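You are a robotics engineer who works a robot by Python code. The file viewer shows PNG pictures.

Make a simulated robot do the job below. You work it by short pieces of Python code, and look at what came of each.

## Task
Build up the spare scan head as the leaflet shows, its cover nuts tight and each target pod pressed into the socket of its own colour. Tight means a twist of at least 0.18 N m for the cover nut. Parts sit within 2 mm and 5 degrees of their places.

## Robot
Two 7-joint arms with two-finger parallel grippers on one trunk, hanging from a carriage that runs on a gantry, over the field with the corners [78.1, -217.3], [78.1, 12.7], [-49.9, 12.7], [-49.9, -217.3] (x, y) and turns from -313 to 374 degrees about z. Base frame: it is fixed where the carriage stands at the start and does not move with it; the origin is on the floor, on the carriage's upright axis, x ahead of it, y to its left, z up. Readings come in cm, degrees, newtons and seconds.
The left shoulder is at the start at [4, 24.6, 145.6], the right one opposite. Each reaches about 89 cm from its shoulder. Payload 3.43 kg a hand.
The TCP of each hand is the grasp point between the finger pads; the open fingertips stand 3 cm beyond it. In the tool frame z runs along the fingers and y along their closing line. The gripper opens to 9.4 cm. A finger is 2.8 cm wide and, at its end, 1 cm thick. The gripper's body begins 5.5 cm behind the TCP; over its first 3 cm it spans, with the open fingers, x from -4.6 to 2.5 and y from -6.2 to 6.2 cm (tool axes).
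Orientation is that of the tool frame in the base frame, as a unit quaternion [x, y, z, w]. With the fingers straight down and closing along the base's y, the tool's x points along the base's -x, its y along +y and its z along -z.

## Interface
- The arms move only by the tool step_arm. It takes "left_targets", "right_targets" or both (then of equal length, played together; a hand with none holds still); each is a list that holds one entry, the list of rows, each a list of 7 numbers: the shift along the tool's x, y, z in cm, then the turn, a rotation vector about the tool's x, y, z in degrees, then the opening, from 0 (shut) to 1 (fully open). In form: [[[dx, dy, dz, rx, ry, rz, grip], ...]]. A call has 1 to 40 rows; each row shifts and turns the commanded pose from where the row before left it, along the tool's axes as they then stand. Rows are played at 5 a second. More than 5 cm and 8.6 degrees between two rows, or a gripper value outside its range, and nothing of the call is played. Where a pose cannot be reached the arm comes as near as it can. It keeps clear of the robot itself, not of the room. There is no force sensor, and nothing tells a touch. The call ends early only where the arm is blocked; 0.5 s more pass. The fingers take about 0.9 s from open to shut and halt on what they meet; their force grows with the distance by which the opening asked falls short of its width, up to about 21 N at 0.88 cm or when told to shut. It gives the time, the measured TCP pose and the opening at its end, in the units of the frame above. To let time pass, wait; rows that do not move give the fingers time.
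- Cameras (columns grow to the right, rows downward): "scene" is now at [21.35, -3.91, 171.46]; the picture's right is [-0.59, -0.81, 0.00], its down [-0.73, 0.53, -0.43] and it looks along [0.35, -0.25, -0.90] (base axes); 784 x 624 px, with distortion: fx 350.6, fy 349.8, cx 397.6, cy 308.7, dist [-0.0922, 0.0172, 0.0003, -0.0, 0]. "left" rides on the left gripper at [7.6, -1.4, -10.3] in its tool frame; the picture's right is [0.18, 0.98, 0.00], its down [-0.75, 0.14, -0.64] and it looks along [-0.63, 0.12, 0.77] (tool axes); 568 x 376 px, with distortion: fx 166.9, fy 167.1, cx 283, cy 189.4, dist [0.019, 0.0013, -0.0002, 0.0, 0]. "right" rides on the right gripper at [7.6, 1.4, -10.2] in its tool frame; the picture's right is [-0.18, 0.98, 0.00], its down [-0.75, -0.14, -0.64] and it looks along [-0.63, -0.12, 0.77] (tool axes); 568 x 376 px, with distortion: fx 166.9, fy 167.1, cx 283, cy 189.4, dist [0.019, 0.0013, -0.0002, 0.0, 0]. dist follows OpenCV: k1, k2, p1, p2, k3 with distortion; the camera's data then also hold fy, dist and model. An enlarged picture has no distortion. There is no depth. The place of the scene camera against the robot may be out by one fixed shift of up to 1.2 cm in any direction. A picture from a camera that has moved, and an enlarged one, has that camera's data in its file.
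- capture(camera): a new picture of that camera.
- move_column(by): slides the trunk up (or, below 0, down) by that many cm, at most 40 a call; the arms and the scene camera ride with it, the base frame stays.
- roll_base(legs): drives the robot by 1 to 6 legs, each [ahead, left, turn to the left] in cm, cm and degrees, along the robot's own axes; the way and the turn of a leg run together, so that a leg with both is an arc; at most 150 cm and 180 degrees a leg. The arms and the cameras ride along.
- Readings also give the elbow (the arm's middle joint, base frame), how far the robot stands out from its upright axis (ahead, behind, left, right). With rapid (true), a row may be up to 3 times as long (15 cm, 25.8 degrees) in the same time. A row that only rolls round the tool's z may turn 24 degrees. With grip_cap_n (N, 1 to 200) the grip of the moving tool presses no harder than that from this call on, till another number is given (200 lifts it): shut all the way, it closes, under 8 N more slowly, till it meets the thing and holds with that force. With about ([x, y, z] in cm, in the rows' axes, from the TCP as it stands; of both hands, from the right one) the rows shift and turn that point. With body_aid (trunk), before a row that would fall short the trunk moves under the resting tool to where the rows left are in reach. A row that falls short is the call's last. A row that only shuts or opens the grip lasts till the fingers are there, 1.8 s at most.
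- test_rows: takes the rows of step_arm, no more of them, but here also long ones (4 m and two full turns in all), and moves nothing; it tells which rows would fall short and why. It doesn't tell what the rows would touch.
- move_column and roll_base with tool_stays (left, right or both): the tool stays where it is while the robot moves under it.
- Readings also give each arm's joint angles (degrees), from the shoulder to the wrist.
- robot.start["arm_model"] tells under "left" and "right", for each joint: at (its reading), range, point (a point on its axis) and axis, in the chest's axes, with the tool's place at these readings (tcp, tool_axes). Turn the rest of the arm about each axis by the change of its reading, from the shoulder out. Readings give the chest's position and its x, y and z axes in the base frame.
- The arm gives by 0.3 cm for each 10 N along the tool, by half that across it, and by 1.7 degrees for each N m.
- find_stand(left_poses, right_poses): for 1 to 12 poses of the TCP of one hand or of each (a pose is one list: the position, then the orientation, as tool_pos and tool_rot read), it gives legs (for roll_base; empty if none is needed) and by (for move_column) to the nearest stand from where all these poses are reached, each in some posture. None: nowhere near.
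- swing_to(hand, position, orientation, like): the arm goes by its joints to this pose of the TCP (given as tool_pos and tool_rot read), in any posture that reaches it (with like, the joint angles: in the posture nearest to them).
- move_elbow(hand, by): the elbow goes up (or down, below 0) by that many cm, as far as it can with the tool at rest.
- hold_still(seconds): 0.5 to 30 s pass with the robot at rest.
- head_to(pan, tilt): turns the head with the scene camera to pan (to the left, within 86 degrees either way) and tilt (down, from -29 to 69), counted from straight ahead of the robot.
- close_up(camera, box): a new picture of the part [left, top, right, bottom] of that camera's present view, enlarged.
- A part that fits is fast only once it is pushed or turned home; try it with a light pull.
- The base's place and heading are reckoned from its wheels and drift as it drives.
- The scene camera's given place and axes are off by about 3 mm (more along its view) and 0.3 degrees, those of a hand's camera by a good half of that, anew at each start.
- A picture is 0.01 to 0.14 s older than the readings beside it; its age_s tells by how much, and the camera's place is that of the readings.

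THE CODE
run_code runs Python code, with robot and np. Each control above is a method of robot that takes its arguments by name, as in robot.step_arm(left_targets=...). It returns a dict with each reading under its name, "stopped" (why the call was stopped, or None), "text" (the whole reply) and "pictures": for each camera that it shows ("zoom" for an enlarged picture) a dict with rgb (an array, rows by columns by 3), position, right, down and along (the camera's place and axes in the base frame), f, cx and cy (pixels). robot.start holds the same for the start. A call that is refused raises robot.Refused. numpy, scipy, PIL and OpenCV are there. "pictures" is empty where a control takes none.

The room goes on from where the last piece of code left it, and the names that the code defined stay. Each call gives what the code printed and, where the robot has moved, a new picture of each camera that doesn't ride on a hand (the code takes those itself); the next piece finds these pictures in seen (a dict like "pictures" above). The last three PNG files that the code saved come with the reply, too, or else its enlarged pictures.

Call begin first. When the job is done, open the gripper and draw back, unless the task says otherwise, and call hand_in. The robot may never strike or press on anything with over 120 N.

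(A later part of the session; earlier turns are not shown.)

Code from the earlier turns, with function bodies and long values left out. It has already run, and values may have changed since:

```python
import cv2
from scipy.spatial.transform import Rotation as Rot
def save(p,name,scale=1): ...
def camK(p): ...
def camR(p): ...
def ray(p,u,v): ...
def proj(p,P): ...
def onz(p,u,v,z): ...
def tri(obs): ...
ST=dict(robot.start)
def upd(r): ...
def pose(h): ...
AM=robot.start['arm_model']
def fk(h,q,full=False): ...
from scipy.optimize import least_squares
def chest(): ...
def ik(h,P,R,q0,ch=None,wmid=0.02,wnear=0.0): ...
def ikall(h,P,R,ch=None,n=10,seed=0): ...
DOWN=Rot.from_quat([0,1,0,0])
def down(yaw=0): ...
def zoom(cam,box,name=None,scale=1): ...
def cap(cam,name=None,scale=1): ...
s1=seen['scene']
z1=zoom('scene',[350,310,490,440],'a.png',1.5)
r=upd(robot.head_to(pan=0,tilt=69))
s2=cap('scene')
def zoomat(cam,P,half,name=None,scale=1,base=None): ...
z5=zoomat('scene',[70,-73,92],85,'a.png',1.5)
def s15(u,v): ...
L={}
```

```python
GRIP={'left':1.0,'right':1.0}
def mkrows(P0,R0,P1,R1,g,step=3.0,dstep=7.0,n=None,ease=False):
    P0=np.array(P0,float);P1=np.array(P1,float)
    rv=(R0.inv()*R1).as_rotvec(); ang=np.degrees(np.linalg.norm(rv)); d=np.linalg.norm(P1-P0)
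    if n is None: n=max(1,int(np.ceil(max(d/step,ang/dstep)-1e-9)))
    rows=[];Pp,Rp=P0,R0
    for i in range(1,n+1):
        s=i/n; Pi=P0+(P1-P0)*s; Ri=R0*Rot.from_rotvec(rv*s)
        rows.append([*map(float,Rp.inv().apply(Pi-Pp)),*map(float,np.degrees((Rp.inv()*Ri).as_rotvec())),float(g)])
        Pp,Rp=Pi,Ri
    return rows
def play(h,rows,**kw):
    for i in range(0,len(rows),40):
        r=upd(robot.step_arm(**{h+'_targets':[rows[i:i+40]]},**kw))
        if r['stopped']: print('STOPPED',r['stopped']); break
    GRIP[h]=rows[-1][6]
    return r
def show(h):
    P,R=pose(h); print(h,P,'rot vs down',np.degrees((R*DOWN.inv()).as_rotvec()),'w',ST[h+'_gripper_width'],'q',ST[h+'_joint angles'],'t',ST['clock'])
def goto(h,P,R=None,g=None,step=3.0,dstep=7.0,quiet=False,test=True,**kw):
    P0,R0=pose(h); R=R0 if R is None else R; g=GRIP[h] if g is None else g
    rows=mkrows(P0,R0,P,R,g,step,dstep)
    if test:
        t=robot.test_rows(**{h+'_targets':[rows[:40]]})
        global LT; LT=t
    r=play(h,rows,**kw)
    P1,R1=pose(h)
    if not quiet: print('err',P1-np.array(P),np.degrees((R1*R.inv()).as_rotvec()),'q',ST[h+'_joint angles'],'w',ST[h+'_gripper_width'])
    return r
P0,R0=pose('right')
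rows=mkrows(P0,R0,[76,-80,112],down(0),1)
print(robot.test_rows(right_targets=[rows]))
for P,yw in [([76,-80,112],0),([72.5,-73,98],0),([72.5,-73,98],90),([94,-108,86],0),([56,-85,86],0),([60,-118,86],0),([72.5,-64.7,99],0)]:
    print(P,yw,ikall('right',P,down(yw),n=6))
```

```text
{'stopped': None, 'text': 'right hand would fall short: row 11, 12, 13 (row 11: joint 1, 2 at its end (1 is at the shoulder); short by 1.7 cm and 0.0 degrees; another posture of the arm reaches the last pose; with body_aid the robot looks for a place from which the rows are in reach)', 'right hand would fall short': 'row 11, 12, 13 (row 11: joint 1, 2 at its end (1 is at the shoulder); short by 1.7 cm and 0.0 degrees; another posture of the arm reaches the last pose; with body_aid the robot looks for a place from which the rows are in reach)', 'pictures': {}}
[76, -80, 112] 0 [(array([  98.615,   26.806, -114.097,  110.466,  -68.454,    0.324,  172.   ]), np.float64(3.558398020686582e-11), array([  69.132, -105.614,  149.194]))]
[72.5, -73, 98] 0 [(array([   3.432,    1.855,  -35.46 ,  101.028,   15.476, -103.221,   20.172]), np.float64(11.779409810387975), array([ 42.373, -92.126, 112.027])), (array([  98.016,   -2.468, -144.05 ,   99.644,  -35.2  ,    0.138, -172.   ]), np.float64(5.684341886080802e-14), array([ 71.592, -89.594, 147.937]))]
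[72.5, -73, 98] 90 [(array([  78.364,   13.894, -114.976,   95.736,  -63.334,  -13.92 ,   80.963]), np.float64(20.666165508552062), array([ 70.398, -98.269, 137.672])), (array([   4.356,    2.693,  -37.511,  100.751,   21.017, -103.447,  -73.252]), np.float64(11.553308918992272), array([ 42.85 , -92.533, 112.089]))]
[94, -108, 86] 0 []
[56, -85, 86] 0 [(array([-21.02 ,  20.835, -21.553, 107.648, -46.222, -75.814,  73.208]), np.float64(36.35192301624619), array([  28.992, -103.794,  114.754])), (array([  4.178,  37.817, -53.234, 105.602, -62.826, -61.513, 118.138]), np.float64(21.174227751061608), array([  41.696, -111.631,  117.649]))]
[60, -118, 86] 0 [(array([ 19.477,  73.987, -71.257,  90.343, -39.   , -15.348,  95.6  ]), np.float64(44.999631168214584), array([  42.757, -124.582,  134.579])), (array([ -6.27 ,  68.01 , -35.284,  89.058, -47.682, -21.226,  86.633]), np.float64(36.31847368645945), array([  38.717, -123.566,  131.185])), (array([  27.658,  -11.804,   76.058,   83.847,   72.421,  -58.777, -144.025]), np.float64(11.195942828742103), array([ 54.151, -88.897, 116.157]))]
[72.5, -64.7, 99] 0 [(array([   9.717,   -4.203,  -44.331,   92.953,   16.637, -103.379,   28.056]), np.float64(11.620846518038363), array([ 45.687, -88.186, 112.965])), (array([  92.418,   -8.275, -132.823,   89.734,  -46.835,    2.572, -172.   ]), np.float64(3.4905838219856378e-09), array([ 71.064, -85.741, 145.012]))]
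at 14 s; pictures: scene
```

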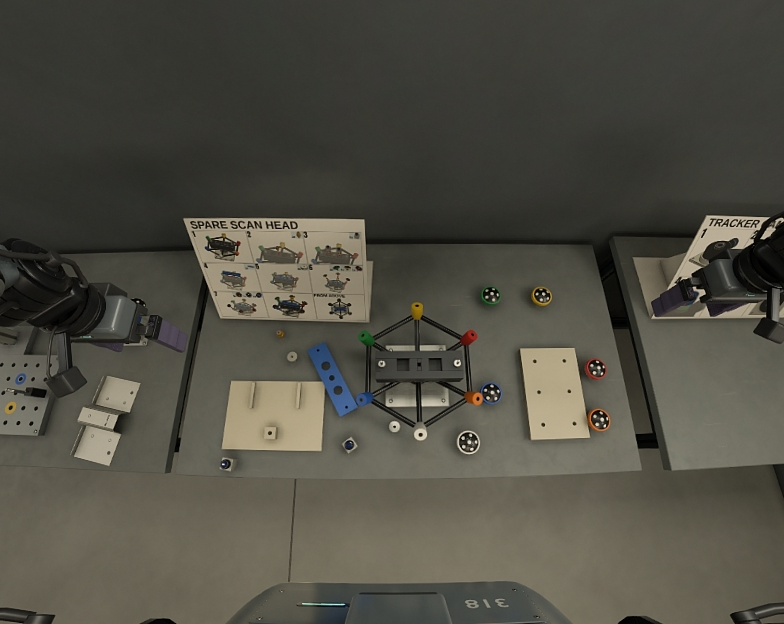

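```python
def rod(a,t):
    c,s=np.cos(t),np.sin(t); x,y,z=a; C=1-c
    return np.array([[c+x*x*C,x*y*C-z*s,x*z*C+y*s],[y*x*C+z*s,c+y*y*C,y*z*C-x*s],[z*x*C-y*s,z*y*C+x*s,c+z*z*C]])
MD={h:dict(ax=np.array([np.array(a)/np.linalg.norm(a) for a in AM[h]['axis']]),pt=np.array(AM[h]['point']),at=np.array(AM[h]['at']),rg=np.array(AM[h]['range']),tcp=np.array(AM[h]['tcp']),T=Rot.from_matrix(np.array(AM[h]['tool_axes']).T).as_matrix()) for h in AM}
def fkj(h,q):
    m=MD[h]; R=np.eye(3); t=np.zeros(3); pts=np.zeros((7,3)); axs=np.zeros((7,3)); dq=np.radians(q-m['at'])
    for i in range(7):
        p=m['pt'][i]; pts[i]=R@p+t; axs[i]=R@m['ax'][i]
        Ri=rod(m['ax'][i],dq[i]); t=t+R@(p-Ri@p); R=R@Ri
    P=R@m['tcp']+t
    J=np.vstack([np.cross(axs,P-pts).T,axs.T*20])
    return P,R@m['T'],J,pts
def ikf(h,Pl,Rl,q0,it=80,w7=1.0):
    rg=MD[h]['rg']; mid=rg.mean(1); half=(rg[:,1]-rg[:,0])/2; q=np.array(q0,float); W=np.ones(7);W[6]=w7
    for k in range(it):
        P,T,J,pts=fkj(h,q)
        e=np.r_[Pl-P,20*cv2.Rodrigues(Rl@T.T)[0].ravel()]
        Ji=J.T@np.linalg.inv(J@J.T+np.eye(6)*(0.5+0.2*np.linalg.norm(e)))
        g=W*(np.exp(-(q-rg[:,0])/15)-np.exp(-(rg[:,1]-q)/15))*(0.4 if k<it-8 else 0)
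        n=np.linalg.svd(J)[2][-1]
        dq=Ji@e+n*(n@g); dq*=min(1,0.35/max(1e-9,np.abs(dq).max()))
        q=q+np.degrees(dq)
        if w7==0: q[:6]=np.clip(q[:6],rg[:6,0],rg[:6,1])
        else: q=np.clip(q,rg[:,0],rg[:,1])
    P,T,J,pts=fkj(h,q); e=np.linalg.norm(np.r_[Pl-P,20*cv2.Rodrigues(Rl@T.T)[0].ravel()])
    mg=np.minimum(q-rg[:,0],rg[:,1]-q)
    return q,e,(mg[:6].min() if w7==0 else mg.min()),pts
seeds=[[20,70,-70,90,-40,-15,95],[78,14,-115,95,-63,-14,160],[-20,20,-20,107,-46,-76,73]]
for z in(-65,-55,-45,-35,-25):
    print('z',z)
    for x in(20,30,40,50):
        line=''
        for y in(-50,-35,-20,-5,10):
            b=(-1,0)
            for s in seeds:
                q,e,m,pts=ikf('right',np.array([x,y,z]),DOWN.as_matrix(),s,50,0)
                if e<.2 and m>b[0]: b=(m,q[6])
            line+=' %3d/%4d'%b
        print(x,line)
```

```text
z -65
20   57/  91  45/ 101  43/ 124  42/  80  22/  85
30   50/  97  45/ 111  39/  68  34/  75  17/ 100
40   43/  96  39/ 111  36/  59  29/ 133   7/  72
50   20/ -24  39/  33  33/ 117  18/  58  -1/   0
z -55
20   38/  98  26/ 107  25/ 147  25/  65  23/  75
30   40/ 102  34/ 122  26/ 148  23/  51  17/  67
40   34/ 102  30/ 122  27/ 142  23/ 158  13/ 144
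50   35/  14  29/ 117  26/ 133  23/ 142   4/  64
z -45
20   24/ 103   9/ 129   7/ 177  18/ 207   7/  63
30   27/ 106  22/ 133  19/ 166  21/ 188  11/ 193
40   23/ 107  22/ 131  22/ 156  22/ 173  12/ 176
50   23/ 104  22/ 126  23/ 145  22/ 158   5/ 155
z -35
20   13/ 109  -1/   0  -1/   0   5/ 221   4/ 221
30   22/ 114   9/ 143   7/ 178  18/ 200  10/ 204
40   10/ 111  13/ 139  19/ 165  23/ 183  12/ 187
50   14/ 108  17/ 132  20/ 153  22/ 167   8/ 169
z -25
20    6/ 113  -1/   0  -1/   0  -1/   0   7/ 228
30   19/ 119  -1/   0   0/ 184  11/ 205  12/ 210
40   -1/   0   7/ 143  17/ 170  24/ 187  13/ 193
50    6/ 109  11/ 135  18/ 156  22/ 171   9/ 175
at 14 s; pictures: none, as the robot has not moved
```

```python
def test(h,rows):
    t=robot.test_rows(**{h+'_targets':[rows[:40]]})['text']
    return t
def goto(h,P,R=None,g=None,step=3.0,dstep=7.0,quiet=False,force=False,**kw):
    P0,R0=pose(h); R=R0 if R is None else R; g=GRIP[h] if g is None else g
    rows=mkrows(P0,R0,P,R,g,step,dstep)
    t=test(h,rows)
    if 'short' in t and not force:
        raise RuntimeError(t)
    r=play(h,rows,**kw)
    P1,R1=pose(h)
    if not quiet: print('err',P1-np.array(P),np.degrees((R1*R.inv()).as_rotvec()),'q',ST[h+'_joint angles'],'w',ST[h+'_gripper_width'])
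    return r
r=upd(robot.move_column(by=13))
r=upd(robot.roll_base(legs=[[0,-5,0]])); print(r['text'])
P0,R0=pose('right')
print(test('right',mkrows(P0,R0,[72,-80,108],down(45),1)))
goto('right',[72,-80,108],down(45))
p=cap('right','a.png',2)
```

```text
clock: 17.3
left_tool_pos: [69.76, -35.24, 136.49]
left_tool_rot: [0.0, 1.0, -0.001, 0.002]
left_gripper_width: 9.39
left_joint angles: [-21.7, 122.7, 13.4, 129.0, -61.5, 16.0, 143.4]
left_elbow: [47.65, -20.93, 175.25]
right_tool_pos: [75.75, -122.13, 134.52]
right_tool_rot: [0.001, 1.0, 0.0, 0.0]
right_gripper_width: 9.4
right_joint angles: [-32.1, 118.2, 15.7, 104.7, -65.0, 18.0, 120.5]
right_elbow: [49.29, -127.25, 171.23]
trunk travel left (down, up): [-74.0, 4.1]
robot x, y, heading: [33.66, -73.3, -0.3]
stands out: [47.5, 9.4, 61.2, 62.0]
chest position: [33.73, -73.14, 158.61]
chest axes: [[1.0, -0.0017, 0.0], [0.0017, 1.0, 0.0], [0.0, 0.0, 1.0]]
head pan, tilt: [0.0, 68.7]
right hand would fall short: row 10, 11, 12, 13, 14, 15, 16, 17 (row 10: joint 1, 2 at its end (1 is at the shoulder); short by 1.2 cm and 1.0 degrees; another posture of the arm reaches the last pose; with body_aid the robot looks for a place from which the rows are in reach)
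Traceback (most recent call last):
  File "code12", line 19, in <module>
    goto('right',[72,-80,108],down(45))
    ~~~~^^^^^^^^^^^^^^^^^^^^^^^^^^^^^^^
  File "code12", line 10, in goto
    raise RuntimeError(t)
RuntimeError: right hand would fall short: row 10, 11, 12, 13, 14, 15, 16, 17 (row 10: joint 1, 2 at its end (1 is at the shoulder); short by 1.2 cm and 1.0 degrees; another posture of the arm reaches the last pose; with body_aid the robot looks for a place from which the rows are in reach)
at 17 s; pictures: scene
```

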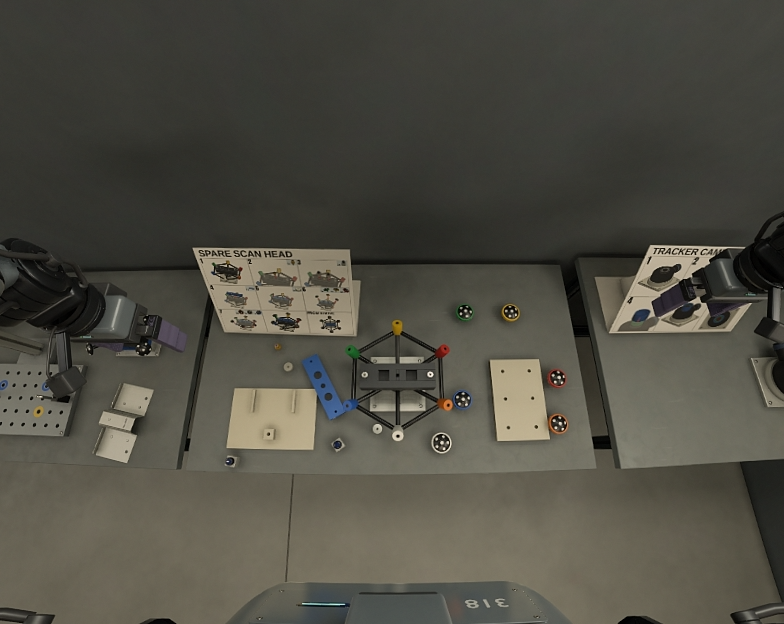

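```python
MIR=np.array([1,1,1,1,1,1,1.])
def plan(h,P,R,seeds_=None,ch=None,w7=1.0):
    c,A=chest() if ch is None else ch
    out=[]
    for s in (seeds_ or [ST[h+'_joint angles'],[20,70,-70,90,-40,-15,95],[60,25,-100,85,-50,-14,100],[60,25,-100,85,-50,-14,0],[-20,20,-20,107,-46,-76,73]]):
        q,e,m,pts=ikf(h,A.T@(np.array(P)-c),A.T@R.as_matrix(),s,80,w7)
        if e<.2 and not any(np.abs(q-o[0]).max()<8 for o in out): out.append((q.round(0),round(m),(A@pts[3]+c).round(0)))
    return out
def swing(h,P,R,like):
    r=upd(robot.swing_to(hand=h,position=[float(x) for x in P],orientation=[float(x) for x in R.as_quat()],like=[float(x) for x in like]))
    if r['stopped']: print('STOPPED',r['stopped'])
    show(h); return r
print(plan('right',[76,-95,114],down(45)))
print(plan('right',[72,-80,106],down(45)))
print(plan('left',[72,-66,106],down(-45)))
```

```text
[(array([  84.,   40., -116.,  104.,  -62.,  -11.,  107.]), 22, array([  65., -117.,  154.])), (array([   1.,    5.,  -12.,  108.,   18., -109.,  -50.]), 6, array([  41., -100.,  125.]))]
[(array([  70.,   17., -113.,   91.,  -61.,  -19.,  118.]), 23, array([  69., -105.,  146.])), (array([ -1.,   0., -27.,  97.,  -3., -95., -15.]), 20, array([ 40., -97., 125.]))]
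[(array([  70.,   18., -113.,   91.,  -61.,  -19.,  118.]), 23, array([ 69., -41., 146.])), (array([ -2.,   0., -26.,  97.,  -3., -96., -16.]), 19, array([ 40., -50., 125.]))]
at 17 s; pictures: none, as the robot has not moved
```

```python
swing('right',[76,-95,116],down(45),[84,40,-116,104,-62,-11,107])
goto('right',[74,-80,106],down(45))
p=cap('right','a.png',2)
```

```text
right [ 75.96 -95.05 116.08] rot vs down [ 0.235  0.    44.922] w 9.4 q [84.4, 41.9, -112.2, 105.9, -65.8, -10.8, 107.4] t 22.1
err [-0.17 -0.11 -0.13] [-0.044  0.106 -0.227] q [69.9, 16.2, -112.2, 86.6, -60.9, -17.4, 114.7] w 9.4
at 24 s; pictures: scene, a.png
```

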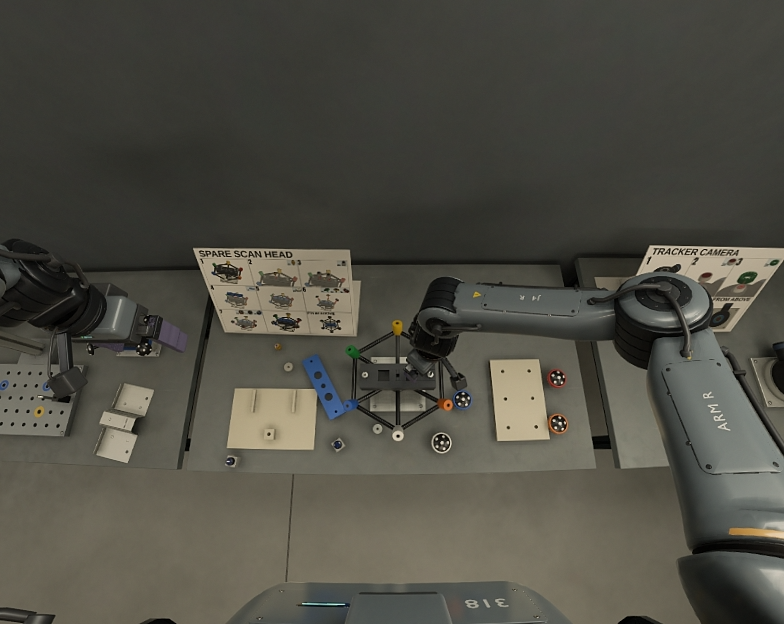

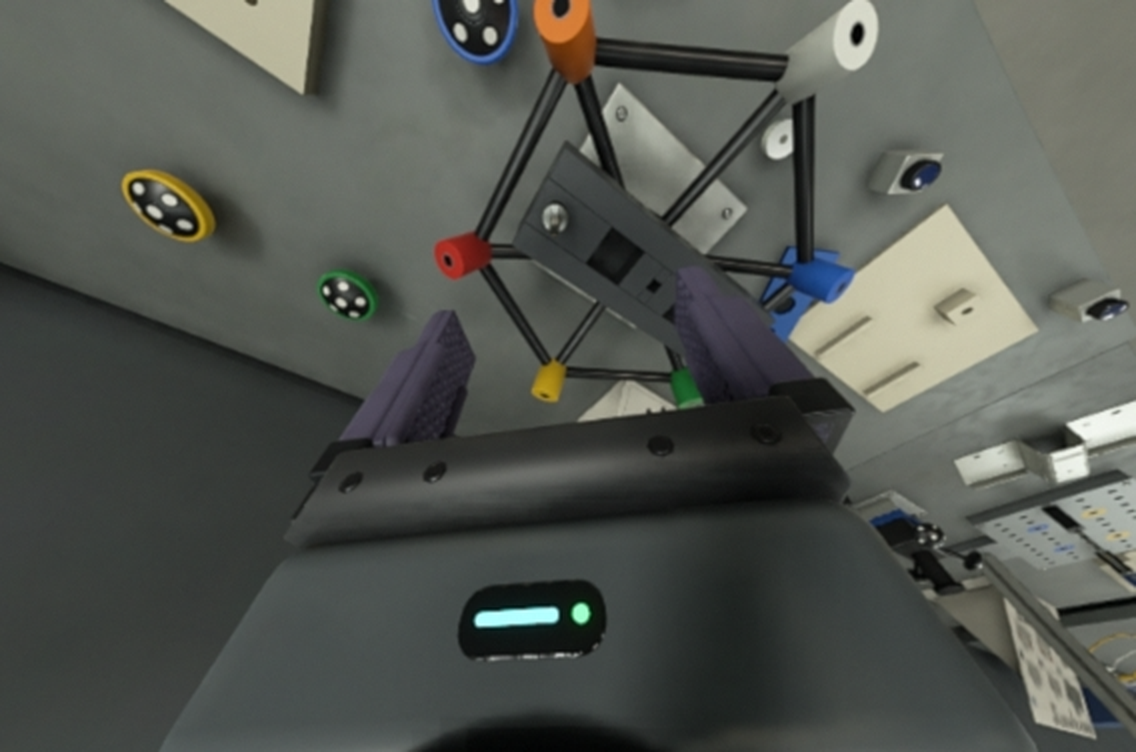

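```python
def wait(s=0.5): return upd(robot.hold_still(seconds=s))
wait(); show('right'); wait(1); show('right')
for i in range(3):
    play('right',[[0,0,0,0,0,0,1]]); show('right')
p=cap('right'); 
z=zoomat('right',[72.6,-77,94],48,'a.png',1.5,base=p); print(z['rgb'].shape,z['f'],z['cx'],z['cy'],z['position'],z['right'],z['down'],z['along'])
z=zoomat('right',L['red'],48,'b.png',1.5,base=p)
```

```text
right [ 73.84 -80.12 105.87] rot vs down [ 0.118 -0.118 44.922] w 9.4 q [70.0, 16.3, -112.3, 86.7, -60.8, -17.5, 114.6] t 24.4
right [ 73.83 -80.13 105.88] rot vs down [ 0.118  0.    44.922] w 9.4 q [70.0, 16.3, -112.3, 86.7, -60.8, -17.5, 114.6] t 25.4
right [ 73.83 -80.13 105.88] rot vs down [ 0.     0.    44.922] w 9.4 q [70.0, 16.3, -112.3, 86.7, -60.8, -17.5, 114.6] t 25.6
right [ 73.83 -80.13 105.88] rot vs down [ 0.118  0.    44.922] w 9.4 q [70.0, 16.3, -112.3, 86.7, -60.8, -17.5, 114.6] t 25.9
right [ 73.83 -80.12 105.88] rot vs down [ 0.118  0.    44.922] w 9.4 q [70.0, 16.3, -112.3, 86.7, -60.8, -17.5, 114.6] t 26.2
(377, 568, 3) 990.6 138.9 526.8 [ 67.48 -84.54 116.06] [-0.563  0.826  0.003] [0.635 0.43  0.642] [ 0.529  0.363 -0.767]
at 26 s; pictures: scene, a.png, b.png
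```

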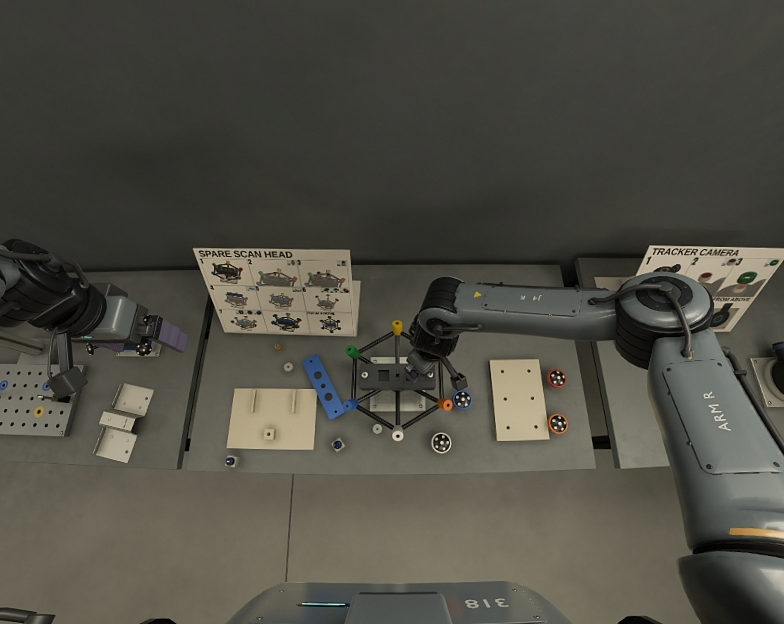

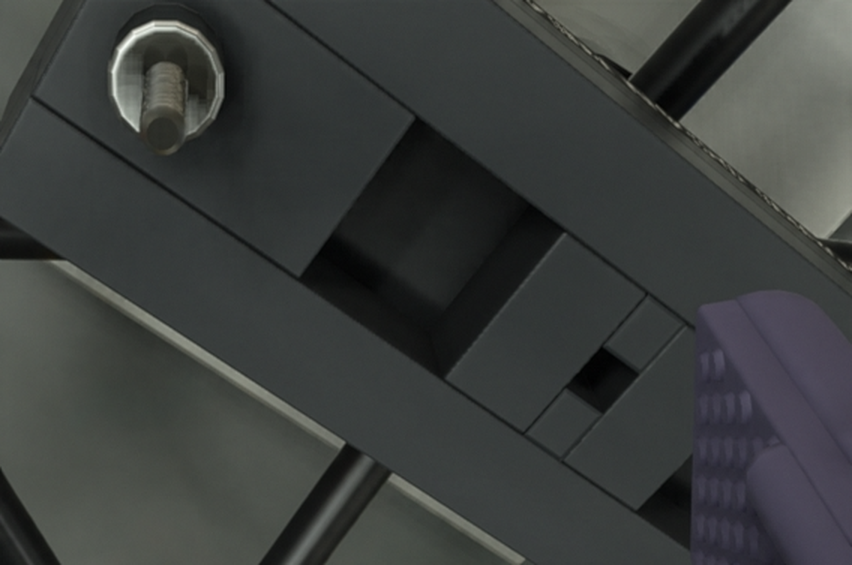

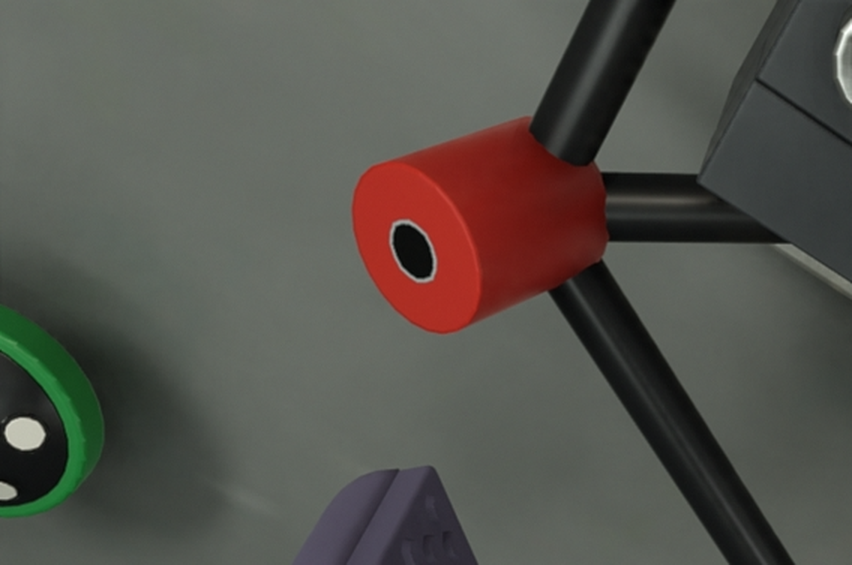

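```python
C0=np.array([72.55,-73.15,93.9])
L['yellow']=np.array([87.5,-73.1,91.9]); L['greenpod'][2]=84.3;L['yellowpod'][2]=84.3
SOCK=['green','yellow','red','orange','white','blue']; PODS=[s+'pod' for s in SOCK]
VIEWS=[]
def visible(p,P):
    c=(np.array(P)-p['position'])@camR(p)
    if c[2]<3: return False
    u,v=proj(p,P); return 10<u<558 and 8<v<215
def view(h,names,extra=None,tag=None):
    p=cap(h); d=dict(h=h,base=p,tcp=pose(h),z={},q=ST[h+'_joint angles'],stand=STAND,tag=tag)
    pts={n:L[n] for n in names}; pts.update(extra or {})
    for n,P in pts.items():
        if visible(p,P): d['z'][n]=zoomat(h,P,48,base=p)
    VIEWS.append(d); return d
STAND=0
def tilt(yaw,tx=0,ty=0): return down(yaw)*Rot.from_euler('xy',[tx,ty],degrees=True)
EX={'ctr':C0,'pkL':C0+[0,4.2,0],'pkR':C0+[0,-4.2,0],'studL':L['studL'],'studR':L['studR']}
def turn(h,yaw_from,yaw_to,P):
    n=int(np.ceil(abs(yaw_to-yaw_from)/100))
    for i in range(1,n+1): goto(h,P,down(yaw_from+(yaw_to-yaw_from)*i/n),dstep=8.4,quiet=True)
view('right',SOCK+PODS,EX)
for yw in (0,60,120,180,240,300):
    a=np.radians(yw); P=C0-3.5*np.array([np.cos(a),np.sin(a),0]); P[2]=107
    try:
        goto('right',P,down(yw),dstep=8.4); wait()
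        d=view('right',SOCK+PODS,EX); print(yw,list(d['z']))
    except RuntimeError as e: print(yw,e)
im=np.vstack([np.hstack([v['base']['rgb'] for v in VIEWS[i:i+2]]) for i in (1,3,5)]); save(im,'a.png')
```

```text
err [ 0.22  0.16 -0.13] [-0.458 -0.229 -0.115] q [62.3, 8.9, -102.3, 86.7, -72.0, -26.6, 166.7] w 9.4
0 ['green', 'yellow', 'red', 'orange', 'blue', 'greenpod', 'redpod', 'orangepod', 'whitepod', 'bluepod', 'ctr', 'pkL', 'pkR', 'studL', 'studR']
err [-0.12   0.021 -0.12 ] [-0.172  0.298  0.513] q [71.2, 11.1, -113.4, 90.2, -63.1, -18.3, 108.0] w 9.4
60 ['green', 'yellow', 'red', 'white', 'blue', 'greenpod', 'ctr', 'pkL', 'pkR', 'studL', 'studR']
err [ 0.07  -0.209  0.14 ] [ 0.084 -0.313  0.098] q [80.4, 5.6, -125.8, 86.3, -52.7, -7.6, 51.1] w 9.4
120 ['green', 'yellow', 'orange', 'white', 'blue', 'whitepod', 'ctr', 'pkL', 'pkR', 'studL', 'studR']
err [ 0.09  0.08 -0.12] [0.115 0.229 0.115] q [79.7, 0.1, -125.0, 78.3, -53.7, -3.3, -9.9] w 9.4
180 ['green', 'red', 'orange', 'white', 'blue', 'orangepod', 'whitepod', 'bluepod', 'ctr', 'pkL', 'pkR', 'studL', 'studR']
err [0.03  0.099 0.21 ] [ 0.313 -0.084 -0.254] q [79.5, -4.4, -125.7, 77.8, -53.6, -3.4, -65.5] w 9.4
240 ['yellow', 'red', 'orange', 'white', 'blue', 'greenpod', 'yellowpod', 'whitepod', 'bluepod', 'ctr', 'pkL', 'pkR', 'studL', 'studR']
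err [-0.17   0.009 -0.2  ] [ 0.256 -0.015 -0.001] q [79.3, -3.6, -126.0, 84.6, -53.7, -7.6, -120.8] w 9.4
300 ['green', 'yellow', 'red', 'orange', 'white', 'whitepod', 'bluepod', 'ctr', 'pkL', 'pkR', 'studL', 'studR']
at 41 s; pictures: scene, a.png
```

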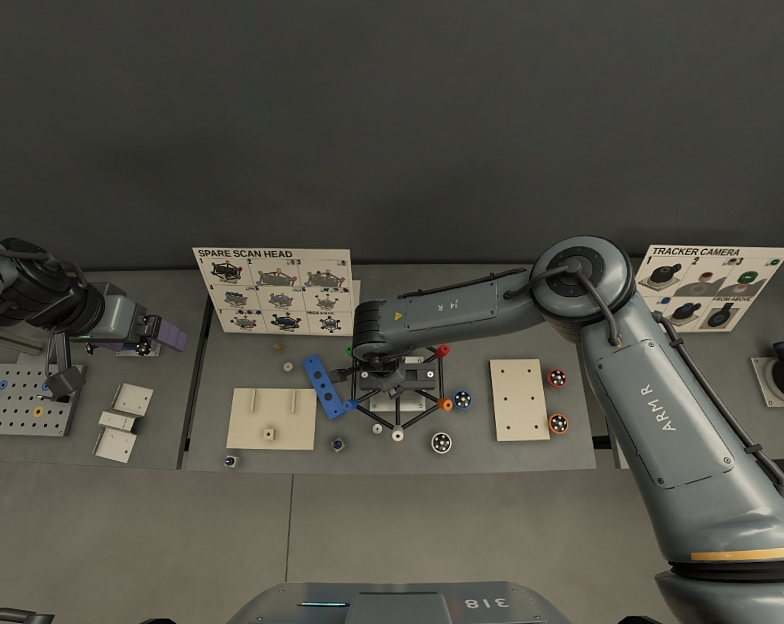

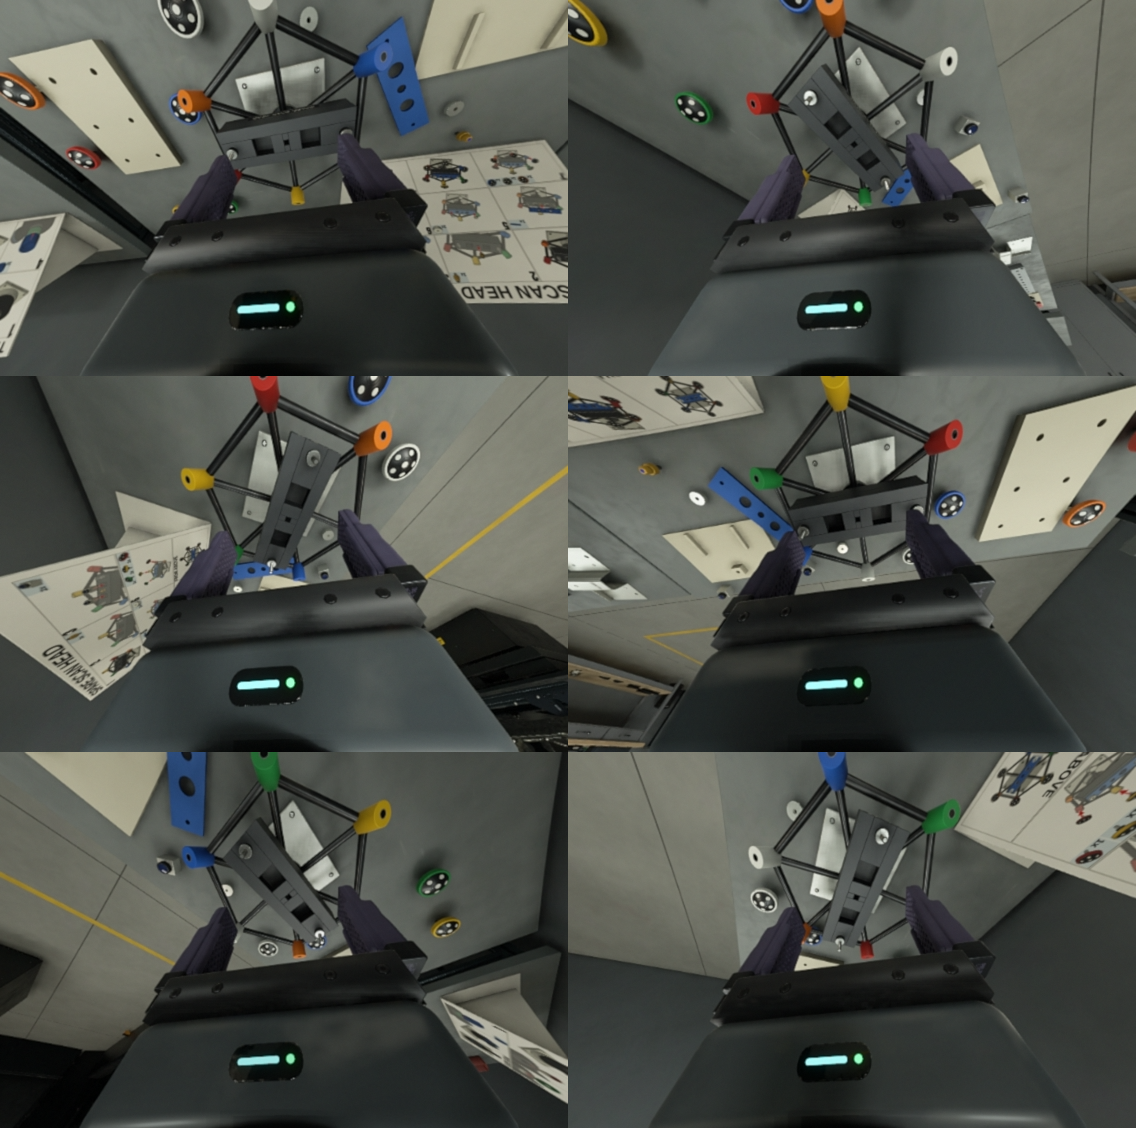

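```python
CAMT={'right':np.array([7.6,1.4,-10.2]),'left':np.array([7.6,-1.4,-10.3])}
def lookpose(h,target,R,dist,ang=24):
    # TCP such that target lies dist from camera, ang deg from tool z toward -x
    d=np.array([-np.sin(np.radians(ang)),0,np.cos(np.radians(ang))])
    return np.array(target)-R.apply(CAMT[h]+d*dist)
for yw,tx,ty,dist in [(270,0,20,30),(210,20,10,30),(150,-15,20,28),(90,0,-15,32),(90,20,20,34),(45,-15,10,26)]:
    R=tilt(yw,tx,ty); P=lookpose('right',C0,R,dist,22); print(P)
    try:
        goto('right',P,R,dstep=8.4); wait()
        d=view('right',SOCK+PODS,EX); print(yw,list(d['z']))
    except RuntimeError as e: print(yw,e)
```

```text
[ 71.15  -75.756 111.698]
err [-0.01  -0.104  0.272] [-0.209  0.094 -0.066] q [79.3, 24.9, -118.4, 104.8, -40.3, -12.2, -107.4] w 9.4
270 ['green', 'yellow', 'red', 'orange', 'white', 'blue', 'greenpod', 'whitepod', 'bluepod', 'ctr', 'pkL', 'pkR', 'studL', 'studR']
[ 75.446 -76.916 111.305]
err [ 0.114  0.036 -0.185] [-0.037  0.04  -0.173] q [70.6, 28.2, -105.5, 94.8, -47.1, -7.2, -61.0] w 9.4
210 ['green', 'yellow', 'red', 'orange', 'white', 'blue', 'greenpod', 'whitepod', 'bluepod', 'ctr', 'pkL', 'pkR', 'studL', 'studR']
[ 73.215 -67.262 108.854]
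err [-0.105 -0.308  0.156] [ 0.453 -0.003  0.018] q [69.8, -23.3, -119.6, 55.0, -83.9, -15.3, 28.5] w 9.4
150 ['green', 'yellow', 'red', 'orange', 'white', 'blue', 'orangepod', 'whitepod', 'bluepod', 'ctr', 'pkL', 'pkR', 'studL', 'studR']
[ 73.95  -82.427 111.571]
err [0.01  0.407 0.099] [-0.046  0.203 -0.3  ] q [70.6, 33.6, -104.0, 101.5, -54.6, -14.0, 62.1] w 9.4
90 ['green', 'yellow', 'red', 'orange', 'white', 'blue', 'ctr', 'pkL', 'pkR', 'studL', 'studR']
[ 66.572 -70.96  114.937]
err [ 0.048 -0.02   0.133] [-0.286 -0.102  0.083] q [86.2, -21.1, -125.2, 95.0, -83.7, -15.5, 116.8] w 9.4
90 ['green', 'yellow', 'red', 'orange', 'white', 'blue', 'greenpod', 'whitepod', 'bluepod', 'ctr', 'pkL', 'pkR', 'studL', 'studR']
[ 76.166 -76.536 107.144]
err [ 0.194 -0.104  0.026] [ 0.197 -0.131  0.168] q [74.0, 5.4, -116.4, 66.2, -62.7, 13.3, 109.1] w 9.4
45 ['green', 'yellow', 'red', 'orange', 'white', 'blue', 'greenpod', 'bluepod', 'ctr', 'pkL', 'pkR', 'studL', 'studR']
at 55 s; pictures: scene, 258_zoom.png, 259_zoom.png, 260_zoom.png
```

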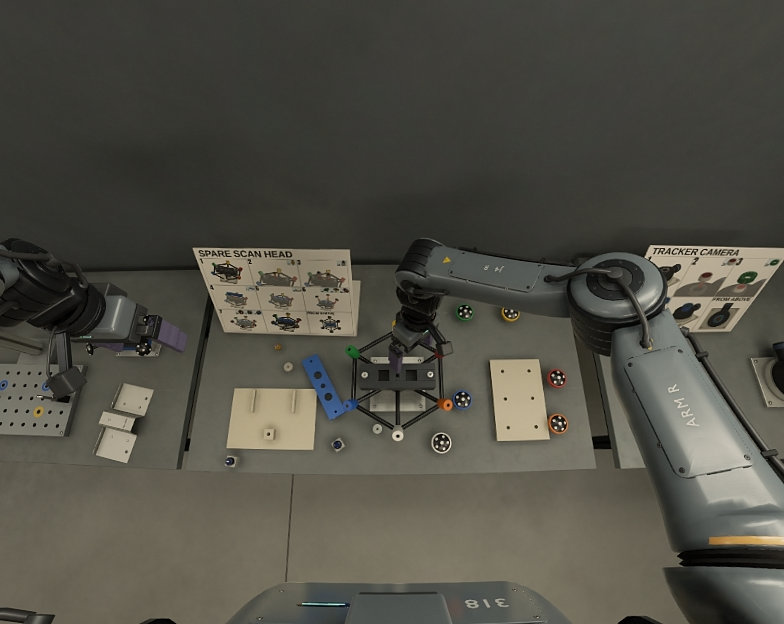

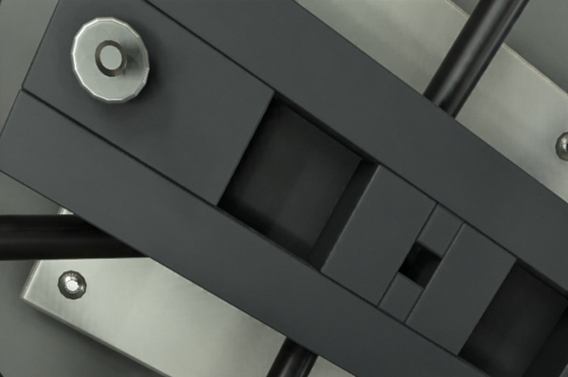

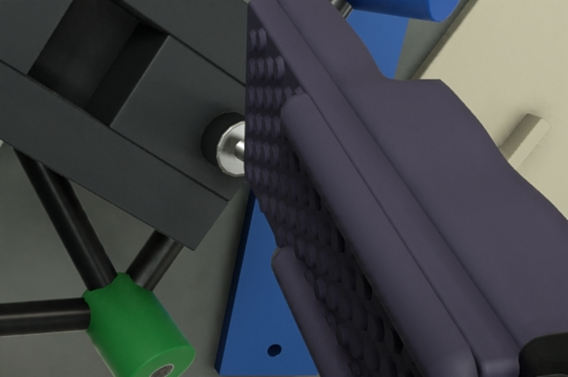

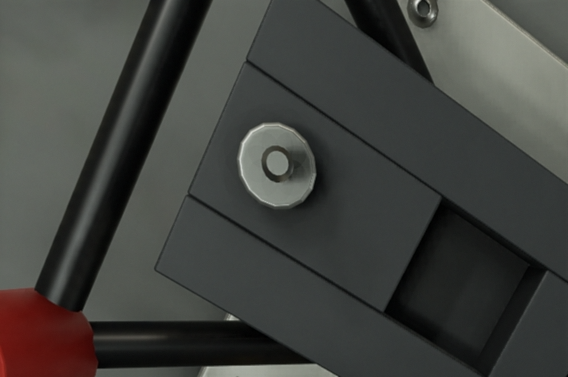

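```python
def blobs(p,dark=True,thr=None,amin=30,amax=6000):
    rgb=p['rgb'].astype(float); V=rgb.max(2) if dark else rgb.min(2)
    V=cv2.GaussianBlur(V,(0,0),0.7); out=[]
    m=(V<thr if dark else V>thr).astype(np.uint8)
    cs,_=cv2.findContours(m,cv2.RETR_LIST,cv2.CHAIN_APPROX_NONE)
    for c in cs:
        if len(c)<14: continue
        a=cv2.contourArea(c)
        if not amin<a<amax: continue
        x,y,w,hh=cv2.boundingRect(c)
        if x<2 or y<2 or x+w>V.shape[1]-2 or y+hh>V.shape[0]-2: continue
        (u,v),(d1,d2),an=cv2.fitEllipse(c)
        if not m[int(np.clip(round(v),0,V.shape[0]-1)),int(np.clip(round(u),0,V.shape[1]-1))]: continue
        t=np.radians(an); q=c[:,0,:]-[u,v]; e=np.hypot((q@[np.cos(t),np.sin(t)])/(d1/2),(q@[-np.sin(t),np.cos(t)])/(d2/2))-1
        if np.std(e)*min(d1,d2)/2<0.7: out.append((u,v,d1,d2,an))
    return out
def detect(p,P,dark,dia,rad=1.5):
    uv=proj(p,P); dep=(np.array(P)-p['position'])@camR(p)[:,2]; s=p['f']/dep
    best=None
    for thr in ((85,70,100) if dark else (130,110,150)):
        bs=[b for b in blobs(p,dark,thr) if 0.6*dia*s<max(b[2:4])<1.7*dia*s and np.hypot(b[0]-uv[0],b[1]-uv[1])<rad*s and min(b[2:4])>0.3*max(b[2:4])]
        if bs: best=min(bs,key=lambda b:np.hypot(b[0]-uv[0],b[1]-uv[1])); break
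    return best
def mosaic(ims,cols):
    ims=list(ims)
    while len(ims)%cols: ims.append(np.zeros_like(ims[0]))
    return np.vstack([np.hstack(ims[i:i+cols]) for i in range(0,len(ims),cols)])
def crop(p,u,v,half=50,sc=1):
    M=np.array([[sc,0,half*sc-u*sc],[0,sc,half*sc-v*sc]],float)
    return cv2.warpAffine(np.ascontiguousarray(p['rgb']),M,(int(2*half*sc),int(2*half*sc)),flags=cv2.INTER_CUBIC)
def detect_all(names,rad,views=None):
    ims=[]
    for i,vw in enumerate(VIEWS):
        if views is not None and i not in views: continue
        vw.setdefault('obs',{})
        for n in names:
            if n not in vw['z']: continue
            p=vw['z'][n]; b=detect(corr(p,vw['h']),L[n],n in SOCK,0.85 if n in SOCK else 0.9,rad)
            if b: 
                vw['obs'][n]=(p,b[0],b[1]); im=crop(p,b[0],b[1]); cv2.circle(im,(50,50),2,(255,0,255),-1); cv2.putText(im,'%d %s'%(i,n),(2,12),0,.4,(0,255,255)); ims.append(im)
            else: vw['obs'].pop(n,None)
    return ims
CAL={'left':np.zeros(6),'right':np.zeros(6),'scene':np.zeros(6)}
def corr(p,h,x=None):
    x=CAL[h] if x is None else x
    R=camR(p); q=dict(p); q['position']=np.array(p['position'])+R@x[:3]; R2=R@Rot.from_rotvec(np.radians(x[3:6])).as_matrix()
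    q['right'],q['down'],q['along']=R2.T; return q
ims=detect_all(SOCK,1.5); save(mosaic(ims,11),'a.png')
for n in SOCK:
    X,e=tri([v['obs'][n] for v in VIEWS if n in v['obs']]); print(n,X,e)
```

```text
green [ 80.232 -60.141  91.123] [0.075, 0.096, 0.192, 0.172, 0.164, 0.298, 0.316]
yellow [ 87.82  -73.301  91.142] [0.114, 0.114, 0.113, 0.202, 0.174, 0.231, 0.174, 0.322, 0.227]
red [ 80.215 -86.503  91.111] [0.11, 0.118, 0.109, 0.22, 0.152, 0.243, 0.192, 0.289, 0.248]
orange [ 64.997 -86.503  91.27 ] [0.144, 0.17, 0.292, 0.179, 0.224, 0.117, 0.256, 0.271]
white [ 57.391 -73.379  91.267] [0.11, 0.095, 0.165, 0.311, 0.187, 0.073, 0.281, 0.262]
blue [ 64.971 -60.06   91.032] [0.099, 0.105, 0.172, 0.151, 0.343, 0.333]
at 55 s; pictures: a.png
```

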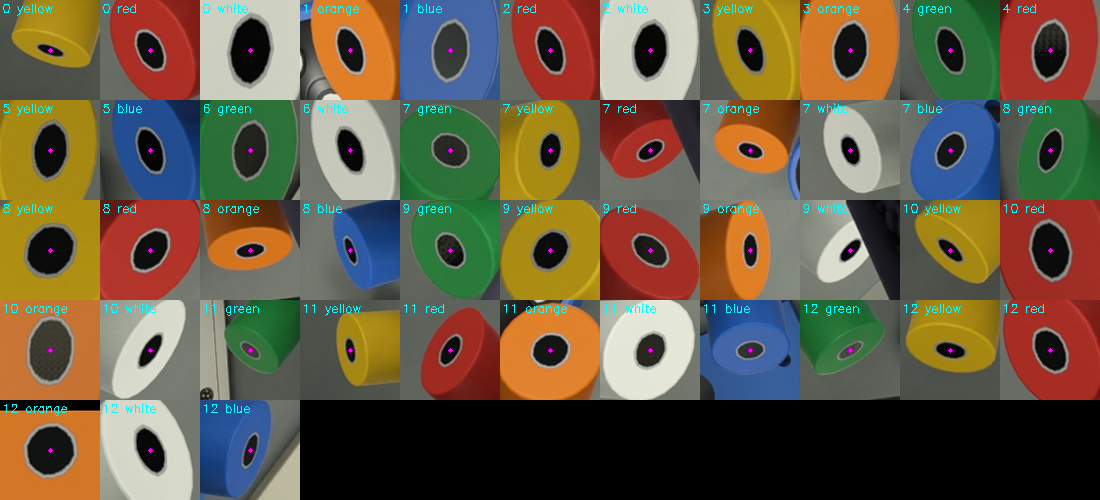

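```python
def ba(hs,names,views=None,pervw=False,verbose=True):
    ob=[(i,v['h'],n,*v['obs'][n]) for i,v in enumerate(VIEWS) for n in names if n in v.get('obs',{}) and v['h'] in hs and (views is None or i in views)]
    names=[n for n in names if sum(o[2]==n for o in ob)>=2]; ob=[o for o in ob if o[2] in names]
    vi=sorted(set(o[0] for o in ob))
    pre=[(camR(o[3]),np.array(o[3]['position']),(o[4]-o[3]['cx'])/o[3]['f'],(o[5]-o[3]['cy'])/o[3]['f']) for o in ob]
    nh=6*len(hs); nl=3*len(names)
    def f(x):
        r=[]; Rs={h:Rot.from_rotvec(np.radians(x[6*k+3:6*k+6])).as_matrix() for k,h in enumerate(hs)}
        for o,(R,t,a,b) in zip(ob,pre):
            k=hs.index(o[1]); j=names.index(o[2]); X=x[nh+3*j:nh+3*j+3]
            c=Rs[o[1]].T@(R.T@(X-t)-x[6*k:6*k+3])
            if pervw:
                w=x[nh+nl+6*vi.index(o[0]):][:6]; c=c-w[:3]-np.cross(np.radians(w[3:]),c)
            r+=[(c[0]/c[2]-a)*1000/.7,(c[1]/c[2]-b)*1000/.7]
        r=np.r_[r,x[:nh]/np.tile([.3,.3,.3,.3,.3,.3],len(hs))]
        if pervw: r=np.r_[r,x[nh+nl:]/np.tile([.03,.03,.03,.06,.06,.06],len(vi))]
        return r
    x0=np.r_[np.concatenate([CAL[h] for h in hs]),np.concatenate([L[n] for n in names]),np.zeros(6*len(vi) if pervw else 0)]
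    s=least_squares(f,x0,loss='soft_l1',f_scale=2.0); x=s.x
    sd=np.sqrt(np.diag(np.linalg.inv(s.jac.T@s.jac)))
    for k,h in enumerate(hs): CAL[h]=x[6*k:6*k+6]; print(h,CAL[h],'sd',sd[6*k:6*k+6])
    for j,n in enumerate(names): L[n]=x[nh+3*j:nh+3*j+3]; print(n,L[n],sd[nh+3*j:nh+3*j+3])
    e=s.fun[:2*len(ob)].reshape(-1,2)*.7; print('rms px',np.sqrt((e**2).mean()))
    if verbose:
        for i in vi: print(i,[(o[2],*ee.round(1).tolist()) for o,ee in zip(ob,e) if o[0]==i] if not pervw else x[nh+nl+6*vi.index(i):][:6])
ba(['right'],SOCK)
ba(['right'],SOCK,pervw=True)
```

```text
right [-0.005  0.328  0.016  0.083 -0.036  0.017] sd [0.037 0.03  0.054 0.048 0.066 0.098]
green [ 80.132 -60.327  91.634] [0.029 0.03  0.032]
yellow [ 87.657 -73.298  91.587] [0.029 0.028 0.03 ]
red [ 80.11  -86.335  91.628] [0.028 0.029 0.034]
orange [ 65.055 -86.357  91.683] [0.029 0.031 0.032]
white [ 57.562 -73.325  91.693] [0.032 0.029 0.031]
blue [ 65.064 -60.264  91.525] [0.028 0.032 0.039]
rms px 2.1521784017559504
0 [('yellow', 0.1, -0.1), ('red', 0.1, -0.5), ('white', 0.3, -0.9)]
1 [('orange', 0.4, 0.5), ('blue', -0.5, 0.4)]
2 [('red', 2.2, 1.7), ('white', 2.9, 1.1)]
3 [('yellow', -2.2, -0.3), ('orange', -5.7, 1.6)]
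4 [('green', 2.2, -0.0), ('red', 4.4, 0.4)]
5 [('yellow', -0.4, -0.3), ('blue', -0.6, 1.3)]
6 [('green', 5.0, -1.0), ('white', 1.3, 0.5)]
7 [('green', -0.5, -1.1), ('yellow', -0.0, -2.6), ('red', 0.0, -0.6), ('orange', -1.5, 1.3), ('white', -2.4, -0.2), ('blue', -1.4, -1.5)]
8 [('green', 0.2, 1.6), ('yellow', -4.0, 1.3), ('red', -4.3, -0.6), ('orange', -1.6, 0.1), ('blue', 0.9, -0.3)]
9 [('green', 1.6, -4.7), ('yellow', 1.4, -2.4), ('red', 1.6, -1.3), ('orange', 2.5, -1.5), ('white', 1.3, -1.5)]
10 [('yellow', -1.9, -3.7), ('red', -0.9, -7.2), ('orange', 3.7, -7.8), ('white', 2.2, -1.2)]
11 [('green', -0.5, 0.7), ('yellow', 0.6, 2.2), ('red', 0.3, 3.0), ('orange', -0.3, 1.6), ('white', -0.8, 1.8), ('blue', 0.5, 0.9)]
12 [('green', -2.1, 0.8), ('yellow', -0.5, 0.6), ('red', 0.2, 0.4), ('orange', -0.8, 0.6), ('white', -2.2, 2.4), ('blue', -3.9, 0.4)]
right [ 0.007  0.256  0.022 -0.022 -0.034 -0.031] sd [0.037 0.051 0.107 0.061 0.09  0.14 ]
green [ 80.1   -60.295  91.586] [0.049 0.054 0.068]
yellow [ 87.629 -73.309  91.599] [0.056 0.043 0.066]
red [ 80.118 -86.34   91.596] [0.045 0.053 0.064]
orange [ 65.074 -86.358  91.617] [0.048 0.052 0.061]
white [ 57.541 -73.336  91.586] [0.056 0.045 0.065]
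blue [ 65.058 -60.289  91.571] [0.047 0.058 0.071]
rms px 0.2683951230064167
0 [-0.007 -0.009  0.     0.007 -0.004 -0.024]
1 [ 0.007  0.005  0.012 -0.018  0.012  0.013]
2 [ 0.018  0.018 -0.011 -0.016  0.051 -0.009]
3 [-0.04  -0.024  0.062 -0.008 -0.087 -0.019]
4 [ 0.033  0.036 -0.037 -0.015  0.06   0.027]
5 [-0.006  0.041 -0.018 -0.041 -0.007 -0.027]
6 [ 0.025  0.005 -0.038  0.024  0.076 -0.008]
7 [-0.016  0.001 -0.044  0.011 -0.028 -0.038]
8 [-0.016 -0.02   0.074 -0.008 -0.014 -0.022]
9 [ 0.015 -0.037  0.026  0.047  0.011  0.065]
10 [-0.    -0.019 -0.079  0.11  -0.033  0.071]
11 [ 0.003  0.016  0.016 -0.043  0.012  0.011]
12 [-0.016 -0.006  0.042 -0.024 -0.052 -0.027]
at 55 s; pictures: none, as the robot has not moved
```

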